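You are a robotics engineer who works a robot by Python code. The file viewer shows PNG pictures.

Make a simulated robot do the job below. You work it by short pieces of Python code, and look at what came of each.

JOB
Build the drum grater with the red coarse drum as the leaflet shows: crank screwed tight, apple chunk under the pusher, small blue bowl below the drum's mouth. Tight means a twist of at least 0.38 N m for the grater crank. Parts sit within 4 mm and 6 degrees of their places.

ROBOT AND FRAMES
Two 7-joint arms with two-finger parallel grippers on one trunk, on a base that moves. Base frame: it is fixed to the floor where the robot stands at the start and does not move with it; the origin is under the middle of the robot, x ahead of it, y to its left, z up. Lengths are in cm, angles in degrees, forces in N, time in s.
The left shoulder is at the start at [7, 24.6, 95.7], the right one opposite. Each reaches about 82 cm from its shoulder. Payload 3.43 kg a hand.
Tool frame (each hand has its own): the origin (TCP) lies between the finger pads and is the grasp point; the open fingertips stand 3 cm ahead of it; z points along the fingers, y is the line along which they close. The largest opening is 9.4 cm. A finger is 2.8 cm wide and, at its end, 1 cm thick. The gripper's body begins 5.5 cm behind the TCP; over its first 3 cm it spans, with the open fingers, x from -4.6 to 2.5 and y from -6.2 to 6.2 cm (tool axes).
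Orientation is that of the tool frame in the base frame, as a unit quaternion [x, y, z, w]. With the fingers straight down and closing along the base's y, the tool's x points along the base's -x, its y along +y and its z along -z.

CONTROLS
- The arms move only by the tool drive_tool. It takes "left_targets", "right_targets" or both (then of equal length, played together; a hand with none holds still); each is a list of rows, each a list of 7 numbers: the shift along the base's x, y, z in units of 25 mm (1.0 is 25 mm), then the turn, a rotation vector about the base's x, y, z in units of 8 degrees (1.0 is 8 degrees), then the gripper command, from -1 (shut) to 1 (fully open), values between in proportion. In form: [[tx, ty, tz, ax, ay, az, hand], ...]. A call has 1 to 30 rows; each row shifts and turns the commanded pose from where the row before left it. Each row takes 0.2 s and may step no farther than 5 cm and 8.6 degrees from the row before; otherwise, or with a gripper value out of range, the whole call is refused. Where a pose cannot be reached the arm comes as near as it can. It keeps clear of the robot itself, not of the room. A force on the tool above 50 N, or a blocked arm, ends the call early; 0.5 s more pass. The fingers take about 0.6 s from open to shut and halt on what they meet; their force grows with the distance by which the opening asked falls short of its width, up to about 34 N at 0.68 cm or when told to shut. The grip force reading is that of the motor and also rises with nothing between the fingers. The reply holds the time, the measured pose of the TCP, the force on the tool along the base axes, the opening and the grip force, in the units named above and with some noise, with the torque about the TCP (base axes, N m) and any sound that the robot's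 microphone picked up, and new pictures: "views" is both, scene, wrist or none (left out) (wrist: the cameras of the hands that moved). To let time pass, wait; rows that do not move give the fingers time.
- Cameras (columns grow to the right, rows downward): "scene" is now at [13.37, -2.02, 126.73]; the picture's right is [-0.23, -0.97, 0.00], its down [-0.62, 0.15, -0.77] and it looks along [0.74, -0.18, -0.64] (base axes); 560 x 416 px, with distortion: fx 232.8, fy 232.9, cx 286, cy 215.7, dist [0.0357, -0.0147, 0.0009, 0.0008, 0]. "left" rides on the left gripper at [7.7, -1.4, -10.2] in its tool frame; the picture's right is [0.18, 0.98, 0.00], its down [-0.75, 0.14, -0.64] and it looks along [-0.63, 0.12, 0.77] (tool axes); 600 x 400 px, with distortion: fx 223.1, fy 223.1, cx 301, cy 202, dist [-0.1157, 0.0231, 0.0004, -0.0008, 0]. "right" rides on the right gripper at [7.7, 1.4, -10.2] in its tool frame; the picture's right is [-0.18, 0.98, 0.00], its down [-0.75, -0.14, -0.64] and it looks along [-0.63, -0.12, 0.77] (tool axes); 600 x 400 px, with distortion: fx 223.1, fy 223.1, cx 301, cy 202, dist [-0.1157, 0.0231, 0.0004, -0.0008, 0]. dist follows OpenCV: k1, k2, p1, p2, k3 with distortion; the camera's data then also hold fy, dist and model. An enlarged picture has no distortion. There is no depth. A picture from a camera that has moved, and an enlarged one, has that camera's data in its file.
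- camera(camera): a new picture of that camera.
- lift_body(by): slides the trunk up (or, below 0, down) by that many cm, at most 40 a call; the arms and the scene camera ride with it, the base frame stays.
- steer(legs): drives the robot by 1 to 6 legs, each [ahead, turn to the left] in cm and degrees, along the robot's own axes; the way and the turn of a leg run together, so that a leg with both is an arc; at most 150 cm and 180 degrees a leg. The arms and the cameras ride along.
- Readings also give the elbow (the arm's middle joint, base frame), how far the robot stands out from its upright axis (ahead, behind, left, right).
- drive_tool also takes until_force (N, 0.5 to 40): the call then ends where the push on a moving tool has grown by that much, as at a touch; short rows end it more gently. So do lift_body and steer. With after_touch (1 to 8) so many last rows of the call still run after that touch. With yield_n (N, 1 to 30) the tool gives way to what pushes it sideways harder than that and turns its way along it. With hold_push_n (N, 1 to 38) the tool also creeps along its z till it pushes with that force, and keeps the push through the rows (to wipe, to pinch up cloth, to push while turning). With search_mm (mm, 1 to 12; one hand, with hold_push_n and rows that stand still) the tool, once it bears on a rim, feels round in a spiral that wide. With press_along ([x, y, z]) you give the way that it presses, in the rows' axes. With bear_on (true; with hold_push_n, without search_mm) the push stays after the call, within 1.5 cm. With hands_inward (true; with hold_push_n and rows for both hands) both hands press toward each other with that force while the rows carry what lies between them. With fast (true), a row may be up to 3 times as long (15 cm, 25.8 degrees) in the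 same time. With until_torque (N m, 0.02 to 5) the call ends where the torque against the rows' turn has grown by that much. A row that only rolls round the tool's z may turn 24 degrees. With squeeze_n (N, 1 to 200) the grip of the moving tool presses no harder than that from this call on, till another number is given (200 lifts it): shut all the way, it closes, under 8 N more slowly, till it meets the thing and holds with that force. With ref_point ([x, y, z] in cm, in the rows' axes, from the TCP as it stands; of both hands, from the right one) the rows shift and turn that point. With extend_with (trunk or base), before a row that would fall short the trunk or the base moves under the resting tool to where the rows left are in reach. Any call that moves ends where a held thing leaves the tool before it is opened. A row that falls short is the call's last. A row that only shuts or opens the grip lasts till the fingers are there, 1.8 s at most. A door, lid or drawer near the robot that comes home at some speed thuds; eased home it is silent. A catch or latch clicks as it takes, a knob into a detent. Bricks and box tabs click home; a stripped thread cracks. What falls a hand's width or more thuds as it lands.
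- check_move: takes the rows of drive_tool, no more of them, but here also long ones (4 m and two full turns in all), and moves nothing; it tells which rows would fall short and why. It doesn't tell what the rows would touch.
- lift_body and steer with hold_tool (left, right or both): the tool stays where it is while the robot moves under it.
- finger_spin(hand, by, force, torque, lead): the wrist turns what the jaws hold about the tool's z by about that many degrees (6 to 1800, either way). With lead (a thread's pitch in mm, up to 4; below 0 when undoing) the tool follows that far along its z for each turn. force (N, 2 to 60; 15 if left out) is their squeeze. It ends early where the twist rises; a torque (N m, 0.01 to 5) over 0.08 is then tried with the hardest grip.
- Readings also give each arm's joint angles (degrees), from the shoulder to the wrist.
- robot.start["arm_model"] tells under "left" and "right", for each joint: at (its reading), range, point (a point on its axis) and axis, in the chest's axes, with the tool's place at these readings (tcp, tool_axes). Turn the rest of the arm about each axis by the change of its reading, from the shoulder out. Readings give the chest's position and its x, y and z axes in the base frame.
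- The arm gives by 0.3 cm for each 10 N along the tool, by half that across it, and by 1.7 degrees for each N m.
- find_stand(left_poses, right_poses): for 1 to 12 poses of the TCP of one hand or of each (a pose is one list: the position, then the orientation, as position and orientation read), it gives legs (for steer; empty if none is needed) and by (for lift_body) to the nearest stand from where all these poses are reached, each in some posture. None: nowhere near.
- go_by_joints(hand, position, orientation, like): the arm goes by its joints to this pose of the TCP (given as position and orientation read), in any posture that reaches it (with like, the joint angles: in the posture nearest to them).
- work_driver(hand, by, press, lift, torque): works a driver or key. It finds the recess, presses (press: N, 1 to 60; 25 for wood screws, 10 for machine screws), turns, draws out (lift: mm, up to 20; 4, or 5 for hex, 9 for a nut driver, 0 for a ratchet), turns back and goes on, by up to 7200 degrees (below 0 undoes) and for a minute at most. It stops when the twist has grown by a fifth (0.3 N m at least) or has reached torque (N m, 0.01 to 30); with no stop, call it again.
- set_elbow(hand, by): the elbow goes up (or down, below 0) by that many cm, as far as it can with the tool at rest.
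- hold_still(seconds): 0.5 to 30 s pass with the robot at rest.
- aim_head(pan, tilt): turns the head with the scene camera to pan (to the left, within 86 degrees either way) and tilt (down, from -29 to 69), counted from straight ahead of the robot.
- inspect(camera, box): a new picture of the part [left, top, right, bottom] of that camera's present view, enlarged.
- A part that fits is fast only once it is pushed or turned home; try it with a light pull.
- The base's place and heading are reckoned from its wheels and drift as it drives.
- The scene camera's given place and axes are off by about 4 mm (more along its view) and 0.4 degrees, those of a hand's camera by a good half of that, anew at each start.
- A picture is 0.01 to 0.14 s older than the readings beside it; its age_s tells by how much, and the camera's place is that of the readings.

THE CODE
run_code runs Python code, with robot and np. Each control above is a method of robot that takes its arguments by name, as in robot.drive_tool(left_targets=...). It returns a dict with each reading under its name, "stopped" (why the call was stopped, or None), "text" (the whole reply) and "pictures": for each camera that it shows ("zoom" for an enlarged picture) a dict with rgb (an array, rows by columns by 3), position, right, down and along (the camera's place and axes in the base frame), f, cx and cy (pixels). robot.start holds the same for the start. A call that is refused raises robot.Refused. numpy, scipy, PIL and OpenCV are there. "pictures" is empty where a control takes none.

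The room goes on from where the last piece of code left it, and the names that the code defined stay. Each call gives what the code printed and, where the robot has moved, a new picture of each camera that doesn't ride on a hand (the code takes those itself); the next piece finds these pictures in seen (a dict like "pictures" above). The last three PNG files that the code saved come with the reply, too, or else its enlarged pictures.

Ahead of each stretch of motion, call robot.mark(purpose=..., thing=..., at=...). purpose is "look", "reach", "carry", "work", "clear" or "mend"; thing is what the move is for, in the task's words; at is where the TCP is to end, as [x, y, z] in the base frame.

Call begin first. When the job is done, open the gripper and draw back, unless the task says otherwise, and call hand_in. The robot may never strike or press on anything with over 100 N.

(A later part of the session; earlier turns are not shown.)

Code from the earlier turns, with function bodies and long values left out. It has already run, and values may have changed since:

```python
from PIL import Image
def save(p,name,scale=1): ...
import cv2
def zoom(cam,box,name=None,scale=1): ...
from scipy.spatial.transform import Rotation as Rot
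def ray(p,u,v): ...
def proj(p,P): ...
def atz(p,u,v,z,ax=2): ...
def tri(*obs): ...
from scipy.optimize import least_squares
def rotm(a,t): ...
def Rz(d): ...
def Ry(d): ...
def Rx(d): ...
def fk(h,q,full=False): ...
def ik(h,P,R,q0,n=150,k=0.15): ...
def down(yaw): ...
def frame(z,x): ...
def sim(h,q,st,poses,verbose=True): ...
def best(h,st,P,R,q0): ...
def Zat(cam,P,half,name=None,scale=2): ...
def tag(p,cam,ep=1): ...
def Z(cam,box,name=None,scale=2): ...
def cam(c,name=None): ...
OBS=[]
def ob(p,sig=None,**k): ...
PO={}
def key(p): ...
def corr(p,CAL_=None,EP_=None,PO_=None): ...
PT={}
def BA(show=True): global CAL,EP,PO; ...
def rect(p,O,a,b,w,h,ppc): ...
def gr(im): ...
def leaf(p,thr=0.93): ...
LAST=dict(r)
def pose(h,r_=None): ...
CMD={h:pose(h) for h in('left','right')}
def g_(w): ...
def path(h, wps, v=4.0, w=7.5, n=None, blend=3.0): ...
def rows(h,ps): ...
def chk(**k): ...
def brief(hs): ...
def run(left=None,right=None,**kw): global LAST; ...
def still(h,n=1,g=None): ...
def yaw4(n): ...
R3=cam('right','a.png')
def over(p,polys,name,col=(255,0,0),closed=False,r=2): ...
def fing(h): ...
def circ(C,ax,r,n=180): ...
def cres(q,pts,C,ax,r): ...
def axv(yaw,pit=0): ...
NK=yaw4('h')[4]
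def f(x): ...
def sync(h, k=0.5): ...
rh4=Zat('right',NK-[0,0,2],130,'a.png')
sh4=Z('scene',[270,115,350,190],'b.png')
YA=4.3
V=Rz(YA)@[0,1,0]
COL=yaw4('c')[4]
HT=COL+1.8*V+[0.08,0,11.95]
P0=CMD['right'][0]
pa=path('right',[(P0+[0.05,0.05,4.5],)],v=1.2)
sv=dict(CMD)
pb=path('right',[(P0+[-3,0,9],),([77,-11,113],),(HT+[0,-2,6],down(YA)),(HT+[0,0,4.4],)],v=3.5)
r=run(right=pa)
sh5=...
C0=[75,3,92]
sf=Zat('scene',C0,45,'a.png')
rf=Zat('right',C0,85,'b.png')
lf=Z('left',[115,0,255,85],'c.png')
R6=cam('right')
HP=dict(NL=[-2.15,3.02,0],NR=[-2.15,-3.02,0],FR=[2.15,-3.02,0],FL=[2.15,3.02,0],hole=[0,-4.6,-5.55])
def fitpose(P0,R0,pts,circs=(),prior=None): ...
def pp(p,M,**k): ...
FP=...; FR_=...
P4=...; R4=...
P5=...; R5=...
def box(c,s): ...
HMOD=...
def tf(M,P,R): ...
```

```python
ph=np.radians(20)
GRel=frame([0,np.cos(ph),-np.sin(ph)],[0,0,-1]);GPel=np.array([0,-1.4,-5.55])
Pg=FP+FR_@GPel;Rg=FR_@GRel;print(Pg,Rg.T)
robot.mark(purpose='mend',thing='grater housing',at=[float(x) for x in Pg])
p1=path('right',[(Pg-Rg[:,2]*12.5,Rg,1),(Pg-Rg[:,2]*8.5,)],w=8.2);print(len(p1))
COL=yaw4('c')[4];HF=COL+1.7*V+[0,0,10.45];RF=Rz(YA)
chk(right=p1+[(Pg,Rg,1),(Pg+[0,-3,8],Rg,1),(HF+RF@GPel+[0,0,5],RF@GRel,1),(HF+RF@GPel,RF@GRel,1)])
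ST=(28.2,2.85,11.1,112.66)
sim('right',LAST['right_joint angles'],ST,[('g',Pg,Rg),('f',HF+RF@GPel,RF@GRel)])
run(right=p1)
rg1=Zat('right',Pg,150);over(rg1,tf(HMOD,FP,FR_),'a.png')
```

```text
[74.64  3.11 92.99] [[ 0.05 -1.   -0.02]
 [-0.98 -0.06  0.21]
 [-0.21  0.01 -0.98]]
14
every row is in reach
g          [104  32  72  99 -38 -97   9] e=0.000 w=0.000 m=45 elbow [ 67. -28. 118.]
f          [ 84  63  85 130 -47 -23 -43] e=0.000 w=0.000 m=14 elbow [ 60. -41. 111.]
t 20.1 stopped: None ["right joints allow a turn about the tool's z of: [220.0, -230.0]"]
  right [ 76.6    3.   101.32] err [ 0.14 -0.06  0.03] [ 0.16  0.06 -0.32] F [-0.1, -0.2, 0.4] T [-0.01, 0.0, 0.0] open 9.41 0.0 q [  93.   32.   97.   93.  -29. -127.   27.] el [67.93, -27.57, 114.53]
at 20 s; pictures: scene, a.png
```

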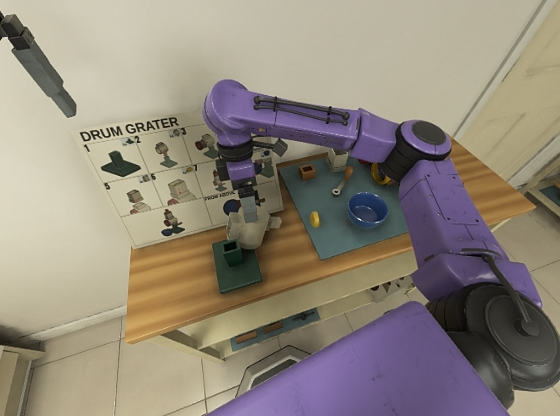

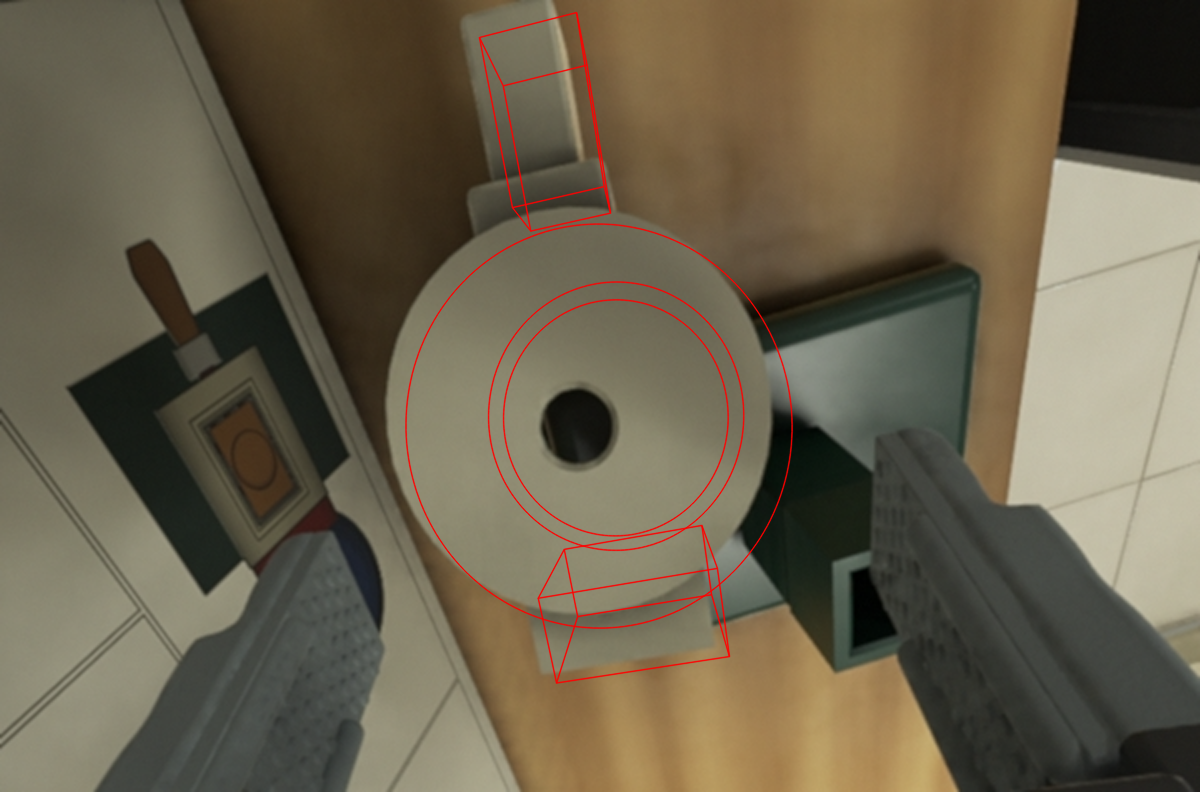

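```python
sf2=Zat('scene',C0,45);over(sf2,tf(HMOD,FP,FR_)+fing('right'),'b.png')
ob(rg1,sig=0.002,cFR=(833,561),cFL=(837,672))
rg1l=Z('right',[0,0,300,260]);print(leaf(rg1l,0.9),leaf(rg1,.9))
BA(False)
over(rg1,tf(HMOD,FP,FR_)+fing('right')+[np.array([PT['cNL'],PT['cFL'],PT['cFR'],PT['cNR']])],'a.png')
```

```text
4 3
rms 0.5624077343668871 {'scene': array([-0.53, -0.19, -0.7 , -0.19,  0.04, -0.05]), 'left': array([-0.06,  0.26,  0.08, -0.35,  0.22, -0.01]), 'right': array([-0.13, -0.03,  0.5 ,  0.24, -0.04,  0.02])} [ 0.05 -0.11  0.09] sd [0.1  0.15 0.13 0.1  0.09 0.09 0.08 0.12 0.13 0.09 0.09 0.09 0.06 0.11 0.12 0.07 0.07 0.08]
outlier right knob 4.9
at 20 s; pictures: b.png, a.png
```

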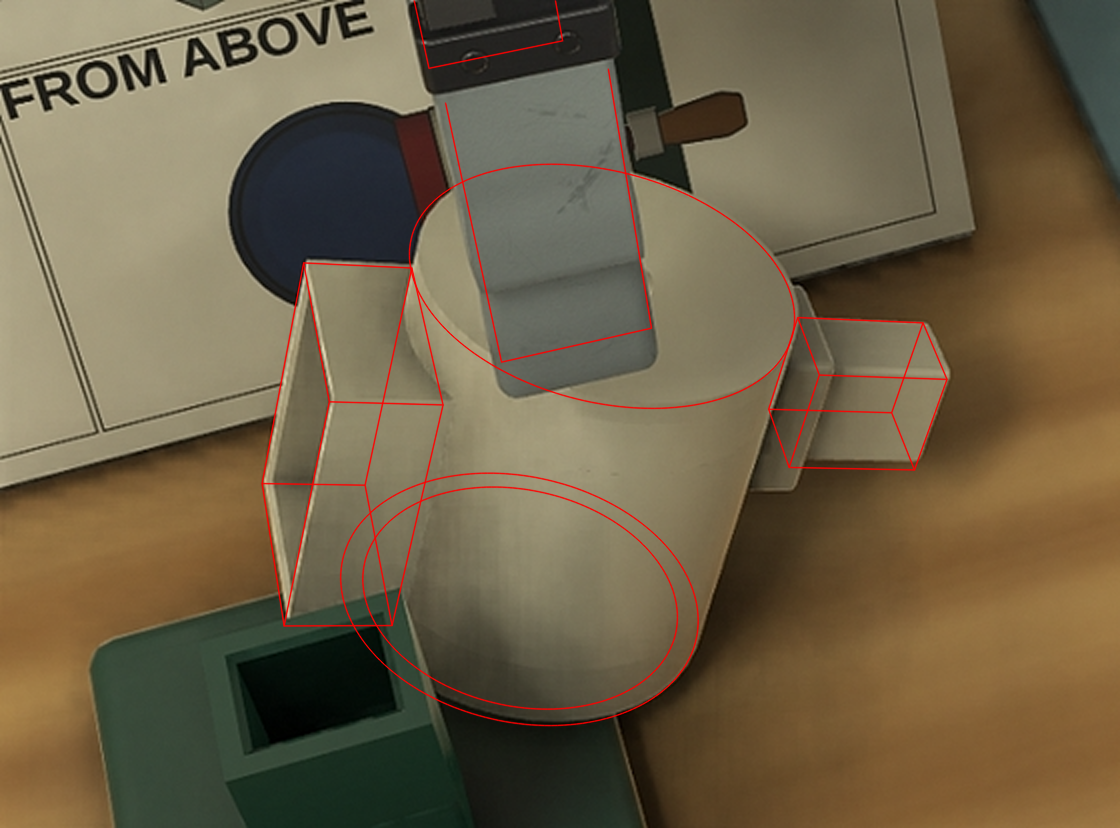

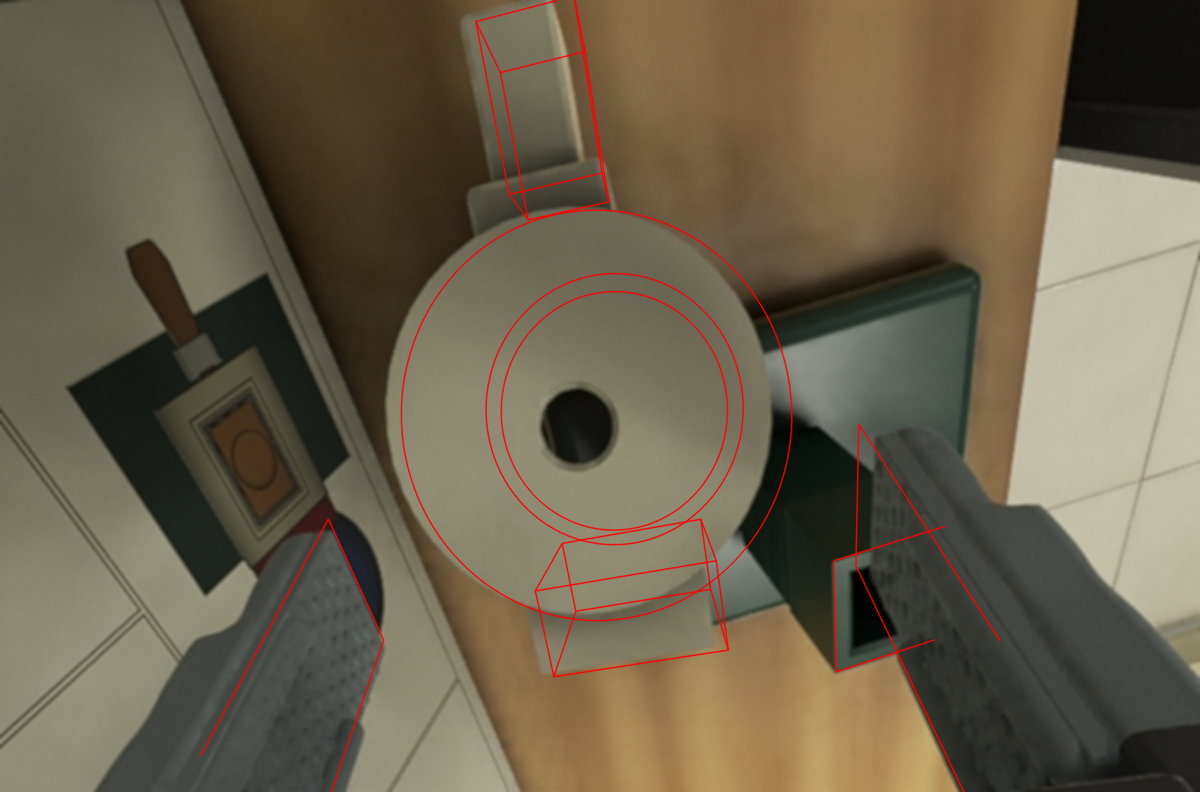

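```python
OBS[:]=[o for o in OBS if not(o[1]=='knob' and o[0] is R3)]
ob(sf,fNR=(332,394),fFR=(305,254),fFL=(262,477),fhole=(610,274));ob(rf,sig=.0015,fNR=(866,394),fFR=(863,583),fNL=(924,221),fFL=(917,410),fhole=(567,524));ob(lf,fNR=(637,328),fFR=(660,557),fNL=(835,300),fFL=(841,509),fhole=(371,330),cFL=(838,171),cFR=(639,91),lfBR=(228,476))
ob(sf,cNL=(224,777),cNR=(432,720),cFR=(400,585),lfBR=(935,208))
ob(rg1,sig=.002,fhole=(578,427),fFR=(542,675),fNR=(716,646))
print(leaf(sf),leaf(lf));BA(False)
bk=[0,-4.6,-5.55]
FP,FR_=fitpose(FP,FR_,pp(sf,HP,NR=(332,394),FR=(305,254),FL=(262,477),hole=(610,274))+pp(rf,HP,NR=(866,394),FR=(863,583),NL=(924,221),FL=(917,410),hole=(567,524))+pp(lf,HP,NR=(637,328),FR=(660,557),NL=(835,300),FL=(841,509),hole=(371,330))+pp(rg1,HP,hole=(578,427),FR=(542,675),NR=(716,646)))
print(FP,FR_.T)
for n in('fNR','fFR','fNL','fFL','fhole'): print(n,FR_.T@(PT[n]-FP))
for n,o in dict(tNR=[(sf,949,367),(rf,250,427),(lf,126,108)],tFR=[(sf,929,319),(rf,274,493),(lf,153,207),(rg1,460,17)],tNL=[(sf,920,457),(rf,296,361)],sNR=[(sf,834,360),(rf,356,425),(rg1,602,157)],sNL=[(sf,792,487),(rf,415,332)]).items():
    X,e=tri(*[(corr(p),u,v) for p,u,v in o]);print(n,FR_.T@(X-FP),e)
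for n in 'chk': print(n,yaw4(n))
for k,v in PO.items(): print(k[:4],v)
over(rg1,tf(HMOD,FP,FR_)+fing('right'),'a.png')
```

```text
1 3
rms 0.5130578083441676 {'scene': array([-0.57, -0.21, -0.67, -0.21,  0.08, -0.03]), 'left': array([-0.07,  0.3 ,  0.16, -0.34,  0.17,  0.02]), 'right': array([-0.17, -0.05,  0.54,  0.24, -0.06,  0.07])} [-0.02 -0.08  0.09] sd [0.1  0.14 0.13 0.09 0.08 0.09 0.08 0.12 0.13 0.08 0.09 0.09 0.06 0.11 0.12 0.07 0.07 0.08]
fit rms 0.93 max 2.7
[74.73  8.74 93.47] [[ 0.98  0.06 -0.21]
 [-0.22  0.35 -0.91]
 [ 0.02  0.93  0.36]]
fNR [-2.15 -3.    0.01]
fFR [ 2.16 -3.03  0.03]
fNL [-2.2   2.93  0.01]
fFL [2.12 2.98 0.01]
fhole [-0.01 -4.58 -5.58]
tNR [ -0.83  -3.17 -13.23] [0.02, 0.03, 0.04]
tFR [  0.9   -3.12 -13.29] [0.01, 0.04, 0.04, 0.03]
tNL [ -0.76  -0.56 -13.37] [0.01, 0.01]
sNR [ -1.32  -3.64 -10.33] [0.02, 0.03, 0.02]
sNL [ -1.27  -0.08 -10.4 ] [0.03, 0.03]
c (np.float64(4.245276409422986), np.float64(4.320583248368888), np.float64(3.796399210568196), np.float64(2.9916892578085146), array([68.04,  8.7 , 95.23]))
h (np.float64(5.2395824574838405), np.float64(5.258424292648949), np.float64(6.0323125079068465), np.float64(4.301035648134638), array([ 93.37, -16.04, 100.57]))
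k (np.float64(-2.7360614679972857), np.float64(-3.5652300711789278), np.float64(4.30153672563545), np.float64(6.035282684419152), array([ 96.27, -29.11,  93.58]))
('left', np.float64(41.46), np.float64(13.83), np.float64(138.97)) [ 0.07  0.01  0.02 -0.01  0.16  0.01]
('right', np.float64(85.31), np.float64(-15.3), np.float64(112.57)) [-0.   -0.01  0.02  0.01  0.01  0.  ]
('scene', np.float64(40.2), np.float64(1.98), np.float64(141.71)) [-0.01 -0.02  0.01  0.02 -0.01  0.  ]
('left', np.float64(66.12), np.float64(24.42), np.float64(138.92)) [ 0.01 -0.03  0.01  0.04  0.04  0.03]
('right', np.float64(28.46), np.float64(-20.57), np.float64(129.01)) [-0.01 -0.02  0.04  0.05 -0.07 -0.01]
('right', np.float64(63.23), np.float64(2.99), np.float64(123.26)) [-0.08 -0.02  0.    0.02 -0.01 -0.03]
('right', np.float64(77.66), np.float64(-4.77), np.float64(111.49)) [ 0.01  0.02  0.01  0.01  0.   -0.01]
('scene', np.float64(13.41), np.float64(-2.03), np.float64(143.7)) [ 0.04  0.02 -0.03 -0.05  0.03  0.01]
('left', np.float64(66.09), np.float64(24.42), np.float64(138.86)) [-0.02  0.02  0.01 -0.02 -0.03 -0.01]
('right', np.float64(28.74), np.float64(-20.51), np.float64(145.79)) [ 0.01  0.02 -0.03 -0.05  0.06  0.01]
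('right', np.float64(85.3), np.float64(-15.45), np.float64(117.95)) [ 0.02  0.03  0.   -0.03  0.01  0.03]
('scene', np.float64(40.24), np.float64(1.92), np.float64(141.75)) [-0.01  0.   -0.    0.02 -0.01 -0.01]
('right', np.float64(60.14), np.float64(-11.89), np.float64(145.96)) [ 0.02 -0.02 -0.02  0.01 -0.01  0.02]
('scene', np.float64(13.37), np.float64(-2.02), np.float64(126.73)) [-0.03 -0.02  0.02 -0.   -0.01  0.01]
('left', np.float64(41.37), np.float64(14.01), np.float64(121.77)) [-0.07  0.02 -0.04 -0.04 -0.12 -0.03]
at 20 s; pictures: a.png
```

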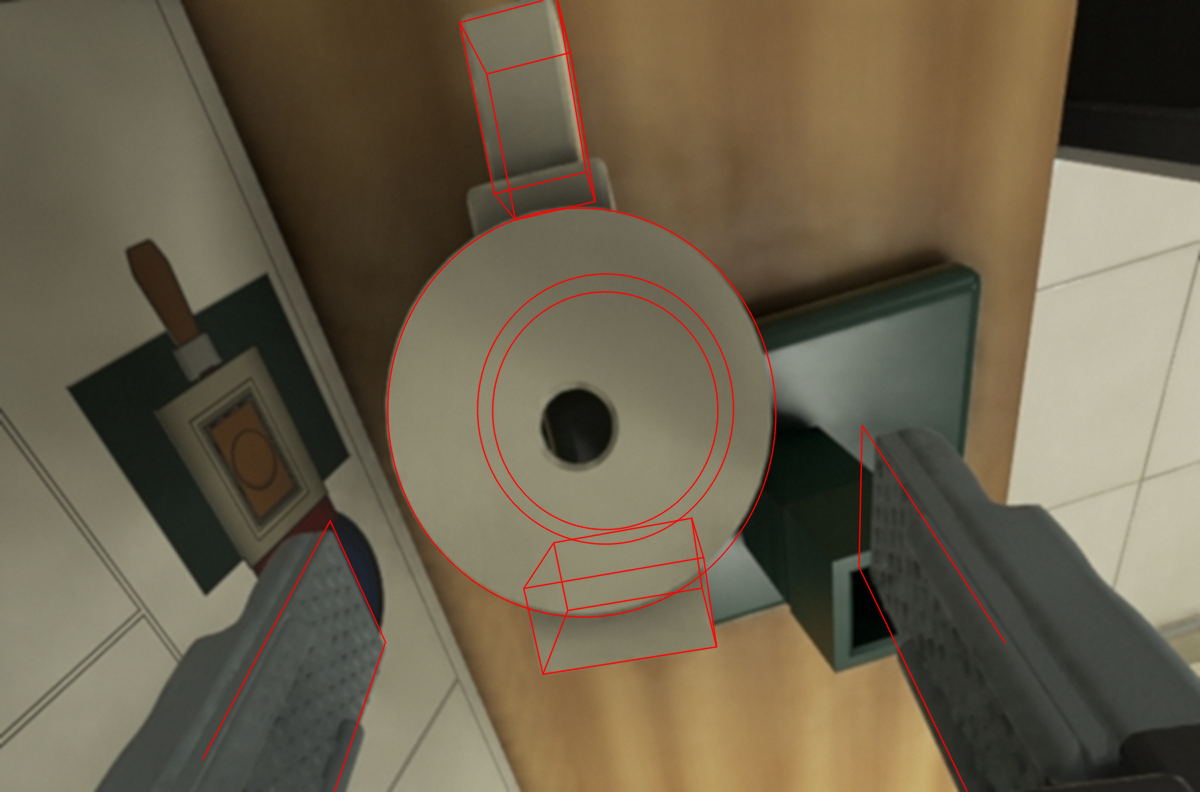

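```python
Pg=FP+FR_@GPel;Rg=FR_@GRel
sync('right',0.7)
run(right=path('right',[(Pg-Rg[:,2]*6.5,Rg),(Pg,)],v=1.8,blend=1))
rg2=Zat('right',Pg,190,'a.png')
if not LAST['stopped'] and np.linalg.norm(LAST['right_contact_force'])<3:
    run(right=still('right',1,-1))
    rg3=Zat('right',Pg,190);over(rg3,tf(HMOD,FP,FR_),'b.png');sg4=Zat('scene',C0,45,'c.png')
```

```text
t 22.0 stopped: None ["right joints allow a turn about the tool's z of: [220.0, -220.0]"]
  right [74.74  3.05 92.85] err [-0.19 -0.01  0.09] [ 0.05  0.14 -0.07] F [-1.3, -0.6, 0.1] T [-0.03, 0.02, 0.01] open 9.41 0.1 q [  83.   34.   97.   99.  -44. -118.   22.] el [67.38, -28.75, 109.83]
t 22.9 stopped: None ["right joints allow a turn about the tool's z of: [220.0, -220.0]"]
  right [74.73  3.02 92.85] err [-0.2  -0.04  0.09] [ 0.13  0.22 -0.08] F [-0.7, 0.2, 0.3] T [-0.02, 0.09, -0.02] open 8.23 34.1 q [  83.   34.   96.   99.  -44. -118.   22.] el [67.38, -28.75, 109.83]
at 23 s; pictures: scene, a.png, b.png, c.png
```

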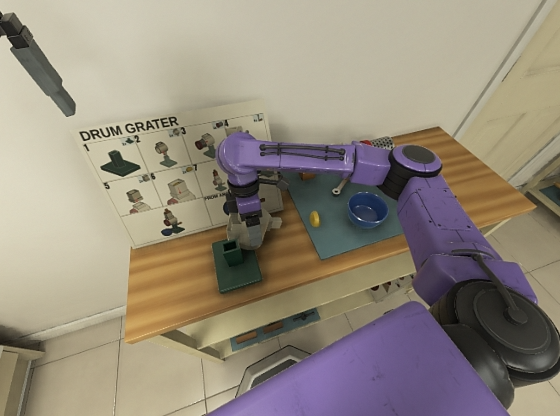

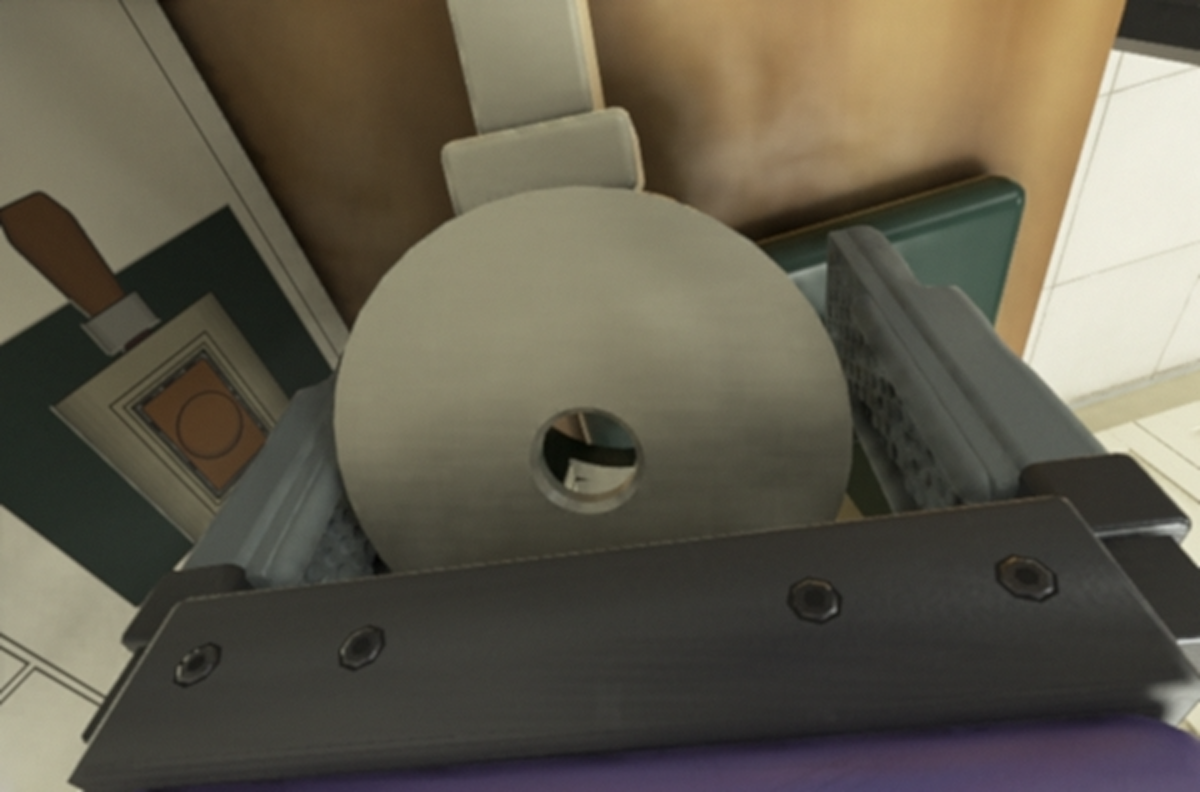

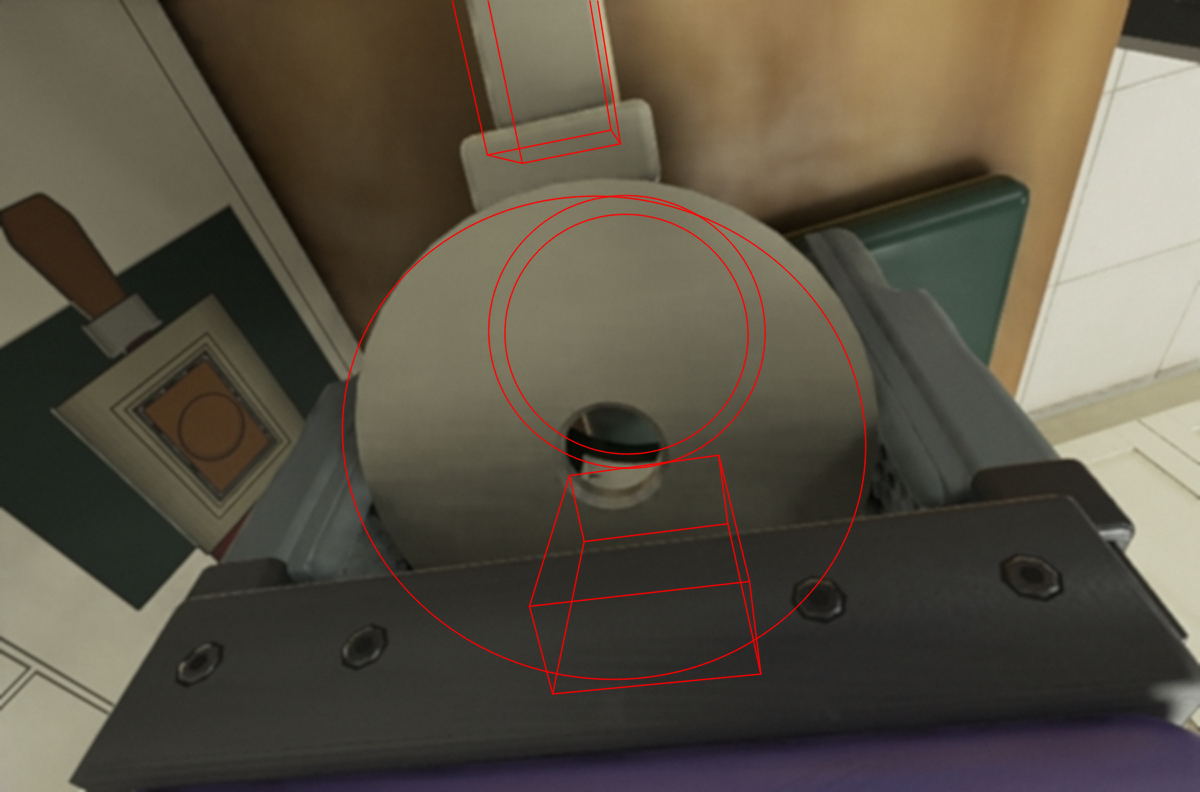

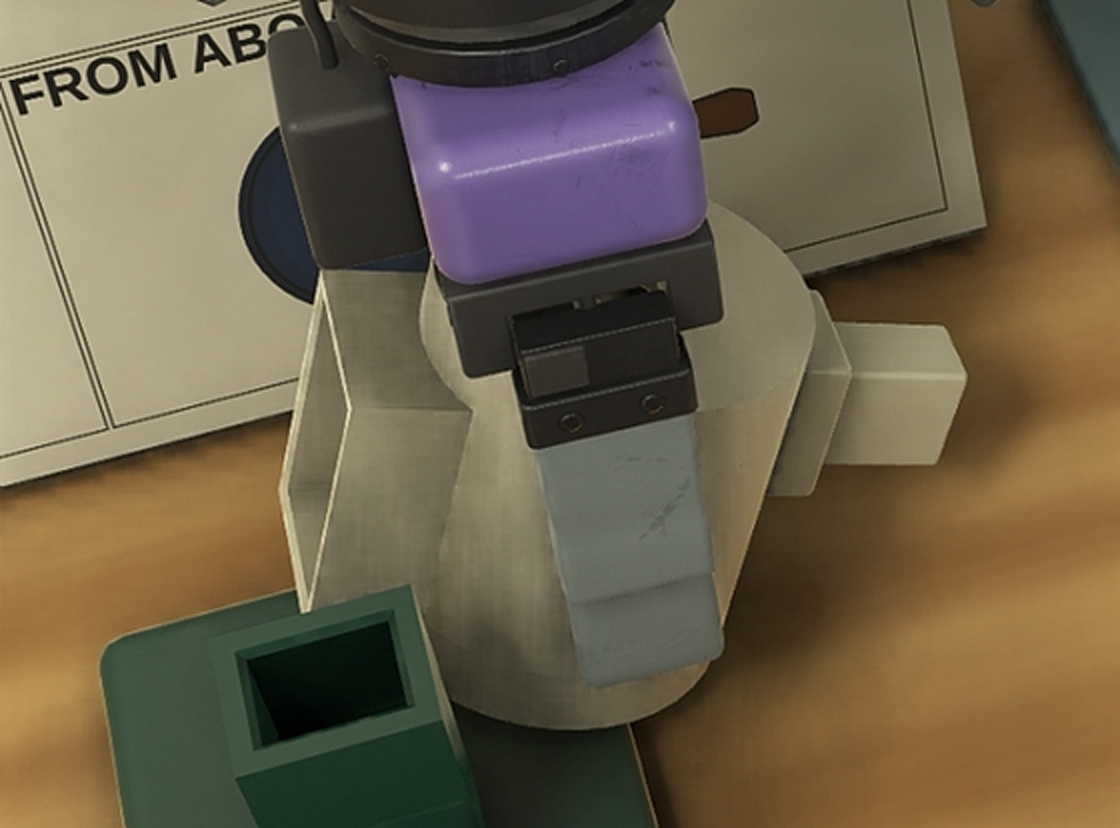

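```python
COL=yaw4('c')[4];HF=COL+1.85*V+[0,0,10.35];RF=Rz(YA)
Pf=HF+RF@GPel;Rf=RF@GRel
robot.mark(purpose='carry',thing='grater housing',at=[float(x) for x in Pf])
h0=Z('right',[150,0,450,260])
run(right=path('right',[(Pg+[0.2,-1.2,5],)],v=1.5))
h1=Z('right',[150,0,450,260])
def cmp(a,b,name):
    g=lambda p:cv2.cvtColor(p['rgb'],cv2.COLOR_RGB2GRAY)
    Image.fromarray(np.stack([g(a),g(b),g(b)],2)).save(name)
cmp(h0,h1,'a.png')
```

```text
t 24.5 stopped: None ["right joints allow a turn about the tool's z of: [220.0, -230.0]"]
  right [74.83  1.9  97.67] err [-0.3   0.04 -0.09] [ 0.13  0.22 -0.08] F [-0.4, -1.0, -2.2] T [0.02, 0.0, -0.01] open 8.23 34.1 q [  89.   36.   97.  100.  -35. -123.   26.] el [67.05, -29.47, 112.59]
at 24 s; pictures: scene, a.png
```

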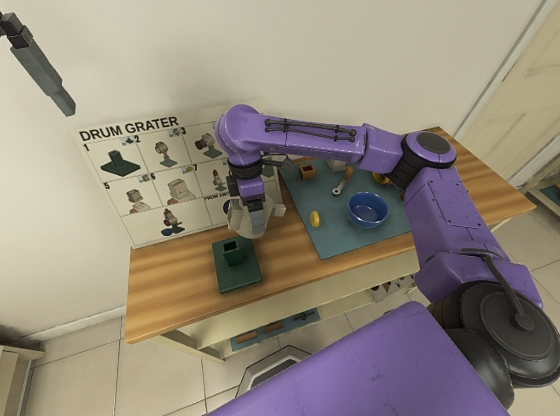

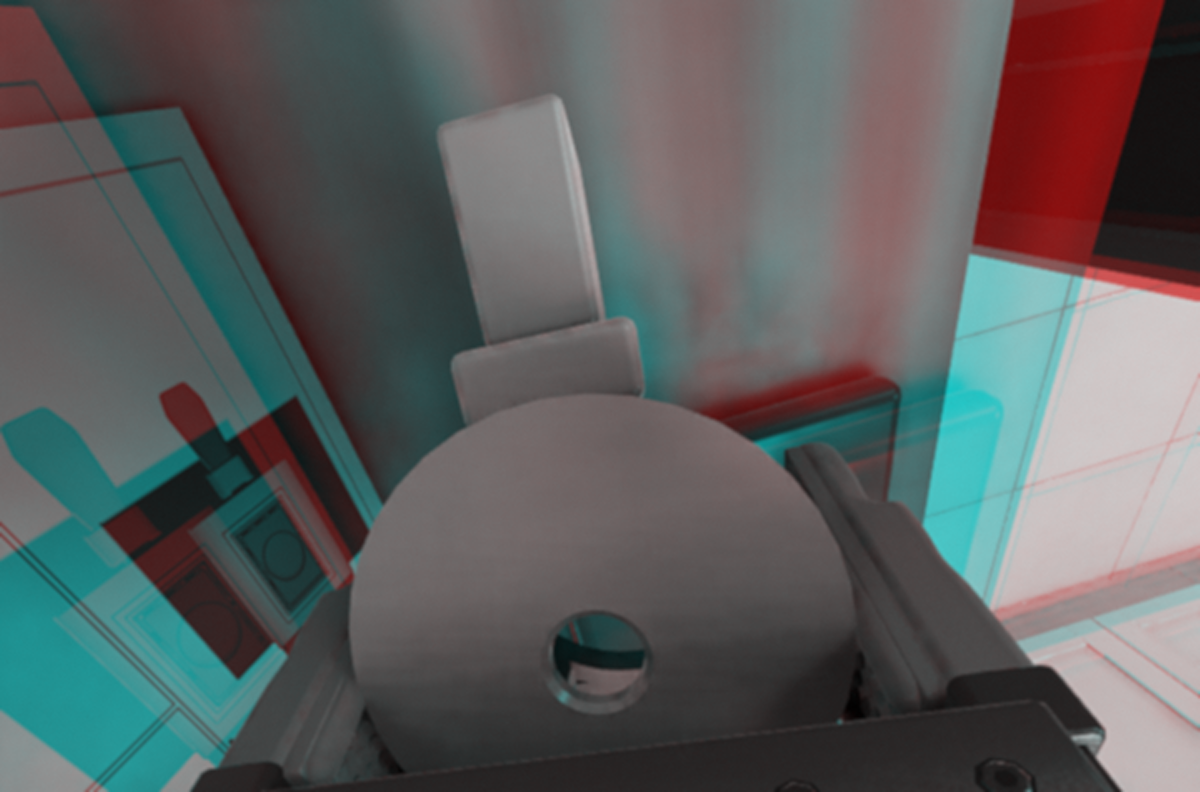

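```python
def pred(h,ps,k=0.02,every=4):
    q=np.array(LAST[h+'_joint angles']);C=np.array(LAST['chest position']);RC=np.array(LAST['chest axes']).T
    for i,(P,R,g) in enumerate(ps):
        q,e,m,el=ik(h,RC.T@(P-C),RC.T@R,q,n=20,k=k)
        if i%every==every-1 or i==len(ps)-1: print(i,np.round(q),round(e,3),'elbow',RC@el+C)
def mix(A,B,s): return Rot.from_rotvec(s*Rot.from_matrix(B@A.T).as_rotvec()).as_matrix()@A
sync('right',0.7)
p1=path('right',[([73.5,2.5,103.5],mix(Rg,Rf,.6)),(Pf+[1,-1.5,5.2],Rf),(Pf+[0,0,4.2],)],v=2.5,w=7,blend=1.5)
chk(right=p1);pred('right',p1+[(Pf,Rf,-1)])
```

```text
every row is in reach
3 [  83.   47.  106.  109.  -42. -102.   11.] 0.0 elbow [ 64.71 -34.88 111.04]
7 [ 74.  60. 114. 120. -47. -71.  -9.] 0.0 elbow [ 60.52 -40.09 109.2 ]
11 [ 66.  62. 112. 130. -57. -38. -24.] 0.0 elbow [ 59.24 -40.91 107.19]
13 [ 63.  61. 107. 129. -60. -32. -31.] 0.0 elbow [ 59.11 -40.63 105.86]
at 24 s; pictures: scene
```

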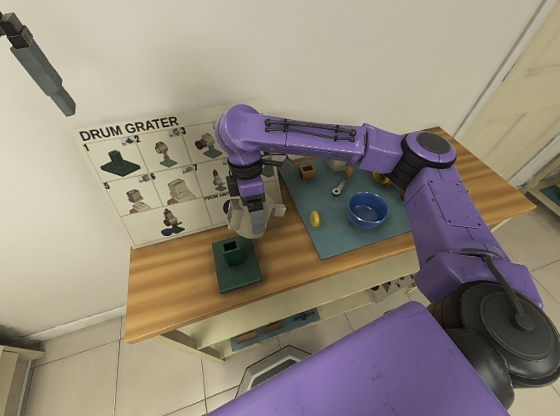

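```python
run(right=p1)
h2=Z('right',[150,0,450,260]);cmp(h1,h2,'a.png')
s7=Zat('scene',COL+[0,1,7],52,'b.png');l7=Z('left',[100,0,260,70],'c.png')
```

```text
t 27.6 stopped: None ["right joints allow a turn about the tool's z of: [300.0, -160.0]"]
  right [ 68.18   9.1  104.25] err [ 0.17 -0.05  0.02] [-0.04 -0.32 -0.17] F [0.2, -0.3, -2.7] T [-0.02, -0.02, 0.0] open 8.23 34.1 q [ 56.  58. 121. 130. -64. -42. -18.] el [59.48, -39.87, 104.2]
at 28 s; pictures: scene, a.png, b.png, c.png
```

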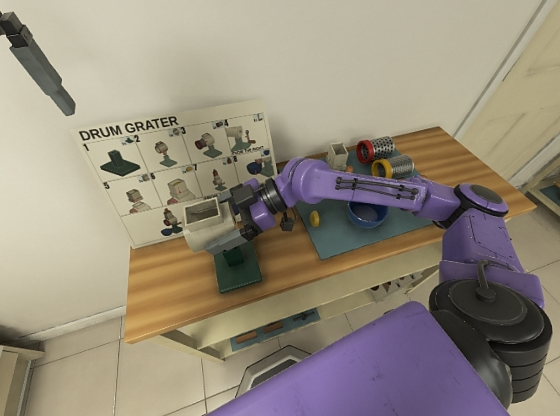

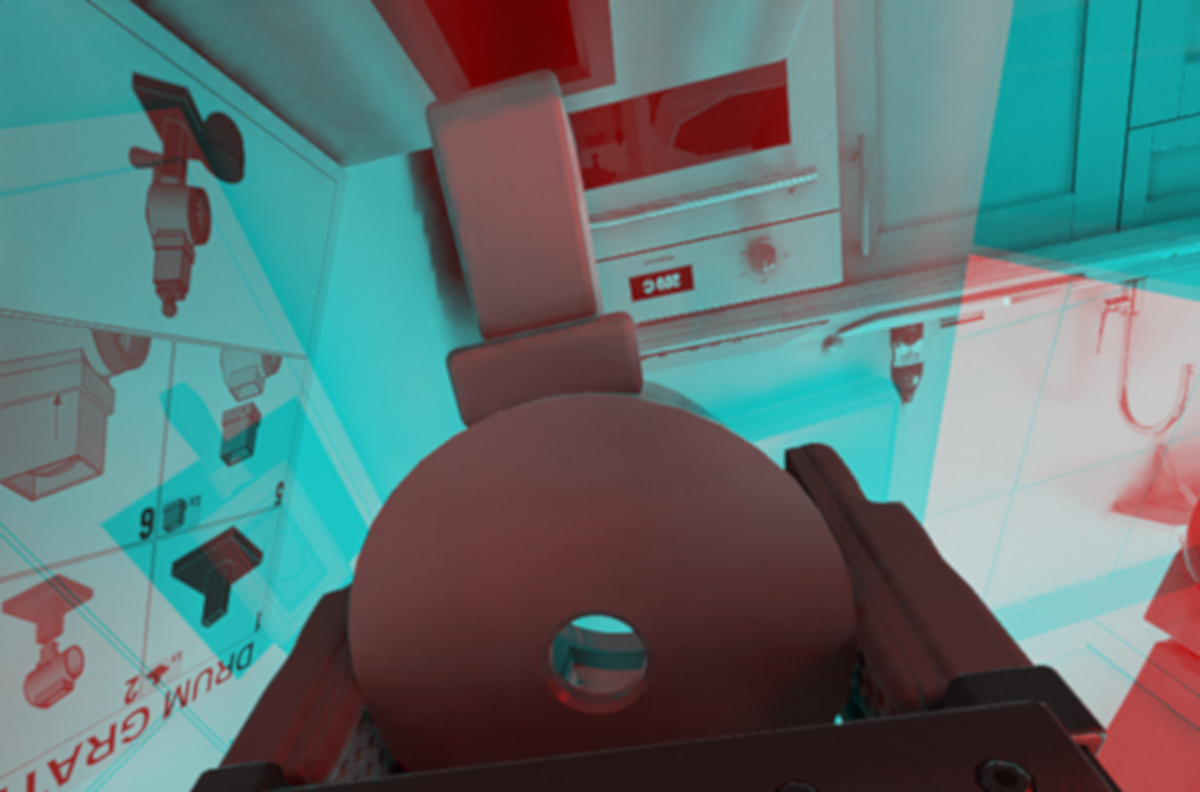

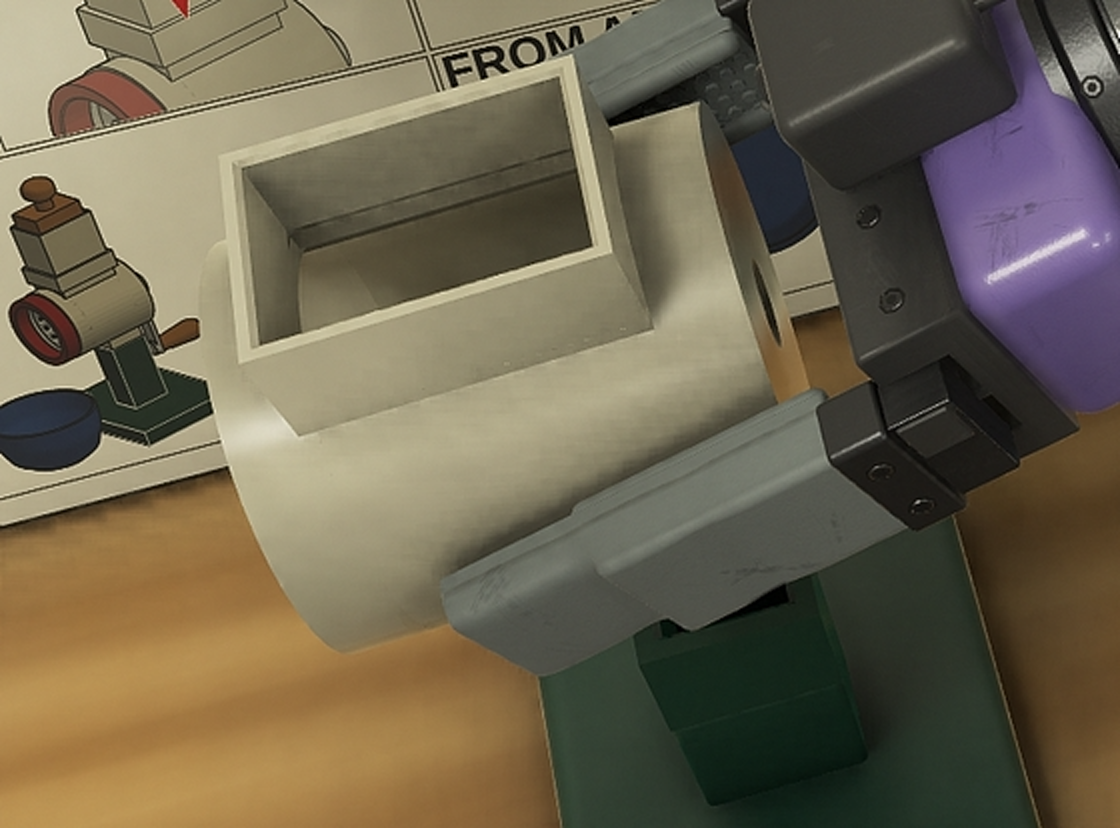

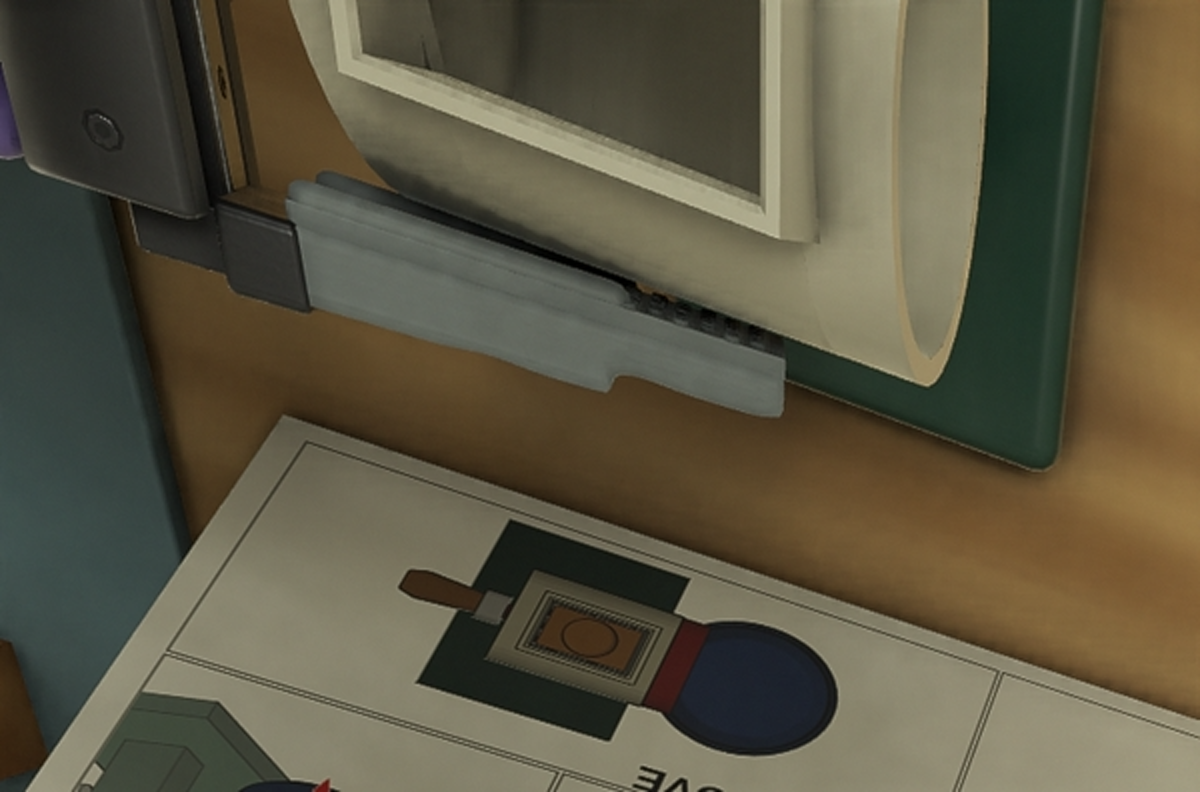

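```python
def enh(p,name,gam=0.55):
    Image.fromarray((255*(p['rgb']/255.)**gam).astype(np.uint8)).save(name)
enh(h2,'a.png');h3=Z('right',[225,0,345,80]);enh(h3,'b.png')
r7l=Z('right',[0,0,260,230]);print(leaf(r7l,.9),leaf(l7),leaf(s7))
```

```text
2 4 0
at 28 s; pictures: a.png, b.png
```

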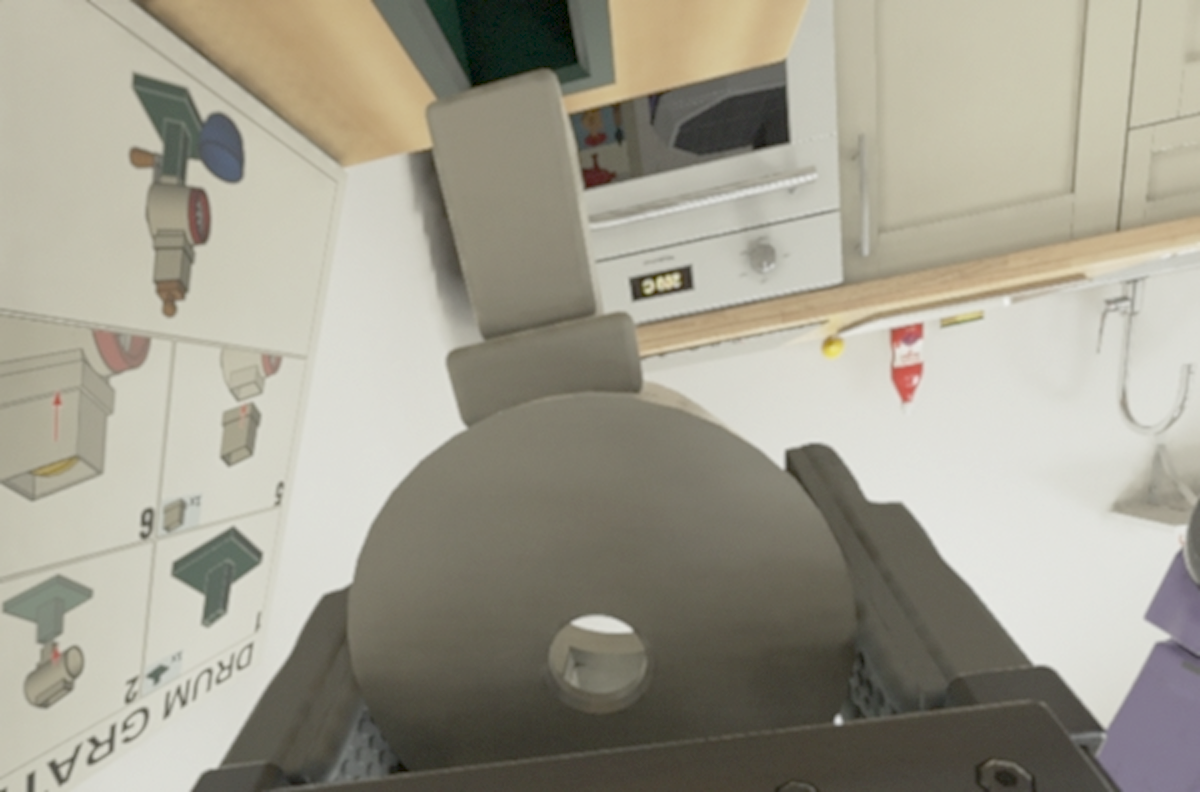

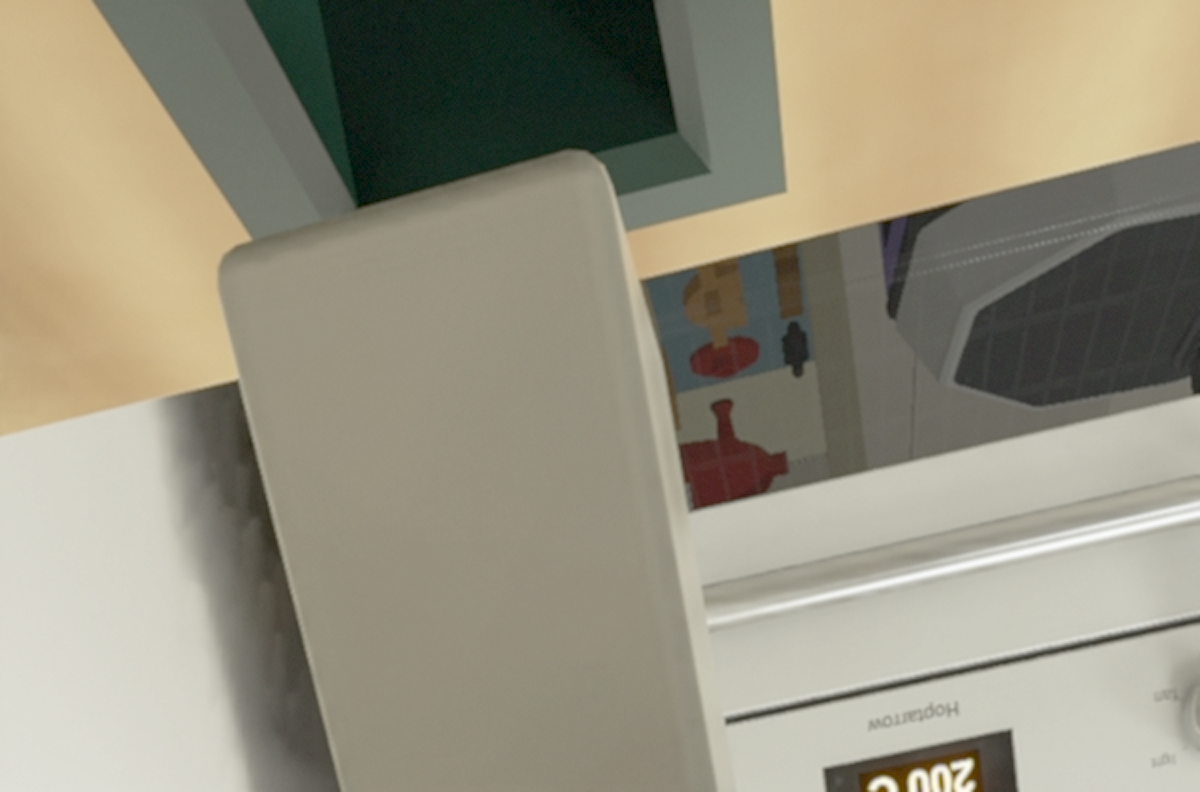

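```python
ob(h3,sig=.001,cNL=(786,191));ob(s7,cNL=(638,664),cNR=(829,611));ob(h2,sig=.002,lfBL=(337,181))
BA(False);COL=yaw4('c')[4];HF=COL+1.85*V+[0,0,10.35];print(COL)
HP.update(tNR=[-0.92,-3.2,-13.3],tFR=[0.92,-3.2,-13.3],sNR=[-1.35,-3.65,-10.35],sFR=[1.35,-3.65,-10.35])
Pn,Rn=fitpose(HF+[0,0,4.2],RF,pp(s7,HP,NL=(239,363),NR=(612,253),FR=(575,55),FL=(219,156))+pp(l7,HP,FL=(780,238),FR=(337,70))+pp(h2,HP,hole=(599,663),sNR=(632,310),sFR=(444,352))+pp(h3,HP,tNR=(598,142),tFR=(213,254)),
 [(h2,bk,[0,1,0],3.93,[(349,620),(375,525),(440,445),(530,402),(600,392),(740,440),(810,505),(854,610)]),(l7,[0,4.2,-5.55],[0,1,0],3.93,[(989,50),(982,200),(960,330),(930,386),(903,320),(895,180),(902,40)]),(s7,[0,4.2,-5.55],[0,1,0],3.93,[(199,290),(220,440),(275,570),(335,648)]),(s7,bk,[0,1,0],3.93,[(700,104),(715,220),(750,345)])])
print(Pn-HF,Rot.from_matrix(RF.T@Rn).as_rotvec(degrees=True),'tenon tip',RF.T@(Pn+Rn@[0,-1.85,-13.3]-COL))
HMOD=HMOD[:9]+box(np.array([0,-1.85,-11.82]),[1.84,2.7,2.95])
over(h2,tf(HMOD,Pn,Rn)+[np.array([PT['cNL'],PT['cFL'],PT['cFR'],PT['cNR'],PT['cNL']])],'a.png');over(s7,tf(HMOD,Pn,Rn),'b.png')
```

```text
rms 0.5390822774037617 {'scene': array([-0.51, -0.17, -0.67, -0.24,  0.04, -0.1 ]), 'left': array([-0.07,  0.22,  0.15, -0.3 ,  0.19, -0.04]), 'right': array([-0.2 , -0.1 ,  0.58,  0.24, -0.02,  0.  ])} [-0.01 -0.13  0.09] sd [0.09 0.11 0.08 0.09 0.08 0.08 0.07 0.09 0.07 0.08 0.08 0.08 0.05 0.06 0.05 0.07 0.07 0.07]
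outlier scene cNR 3.8
[67.98  8.67 95.17]
fit rms 2.77 max 7.3
[-0.09  0.47  3.89] [-3.54 -1.19  0.11] tenon tip [ 0.22 -0.35  1.08]
at 28 s; pictures: a.png, b.png
```

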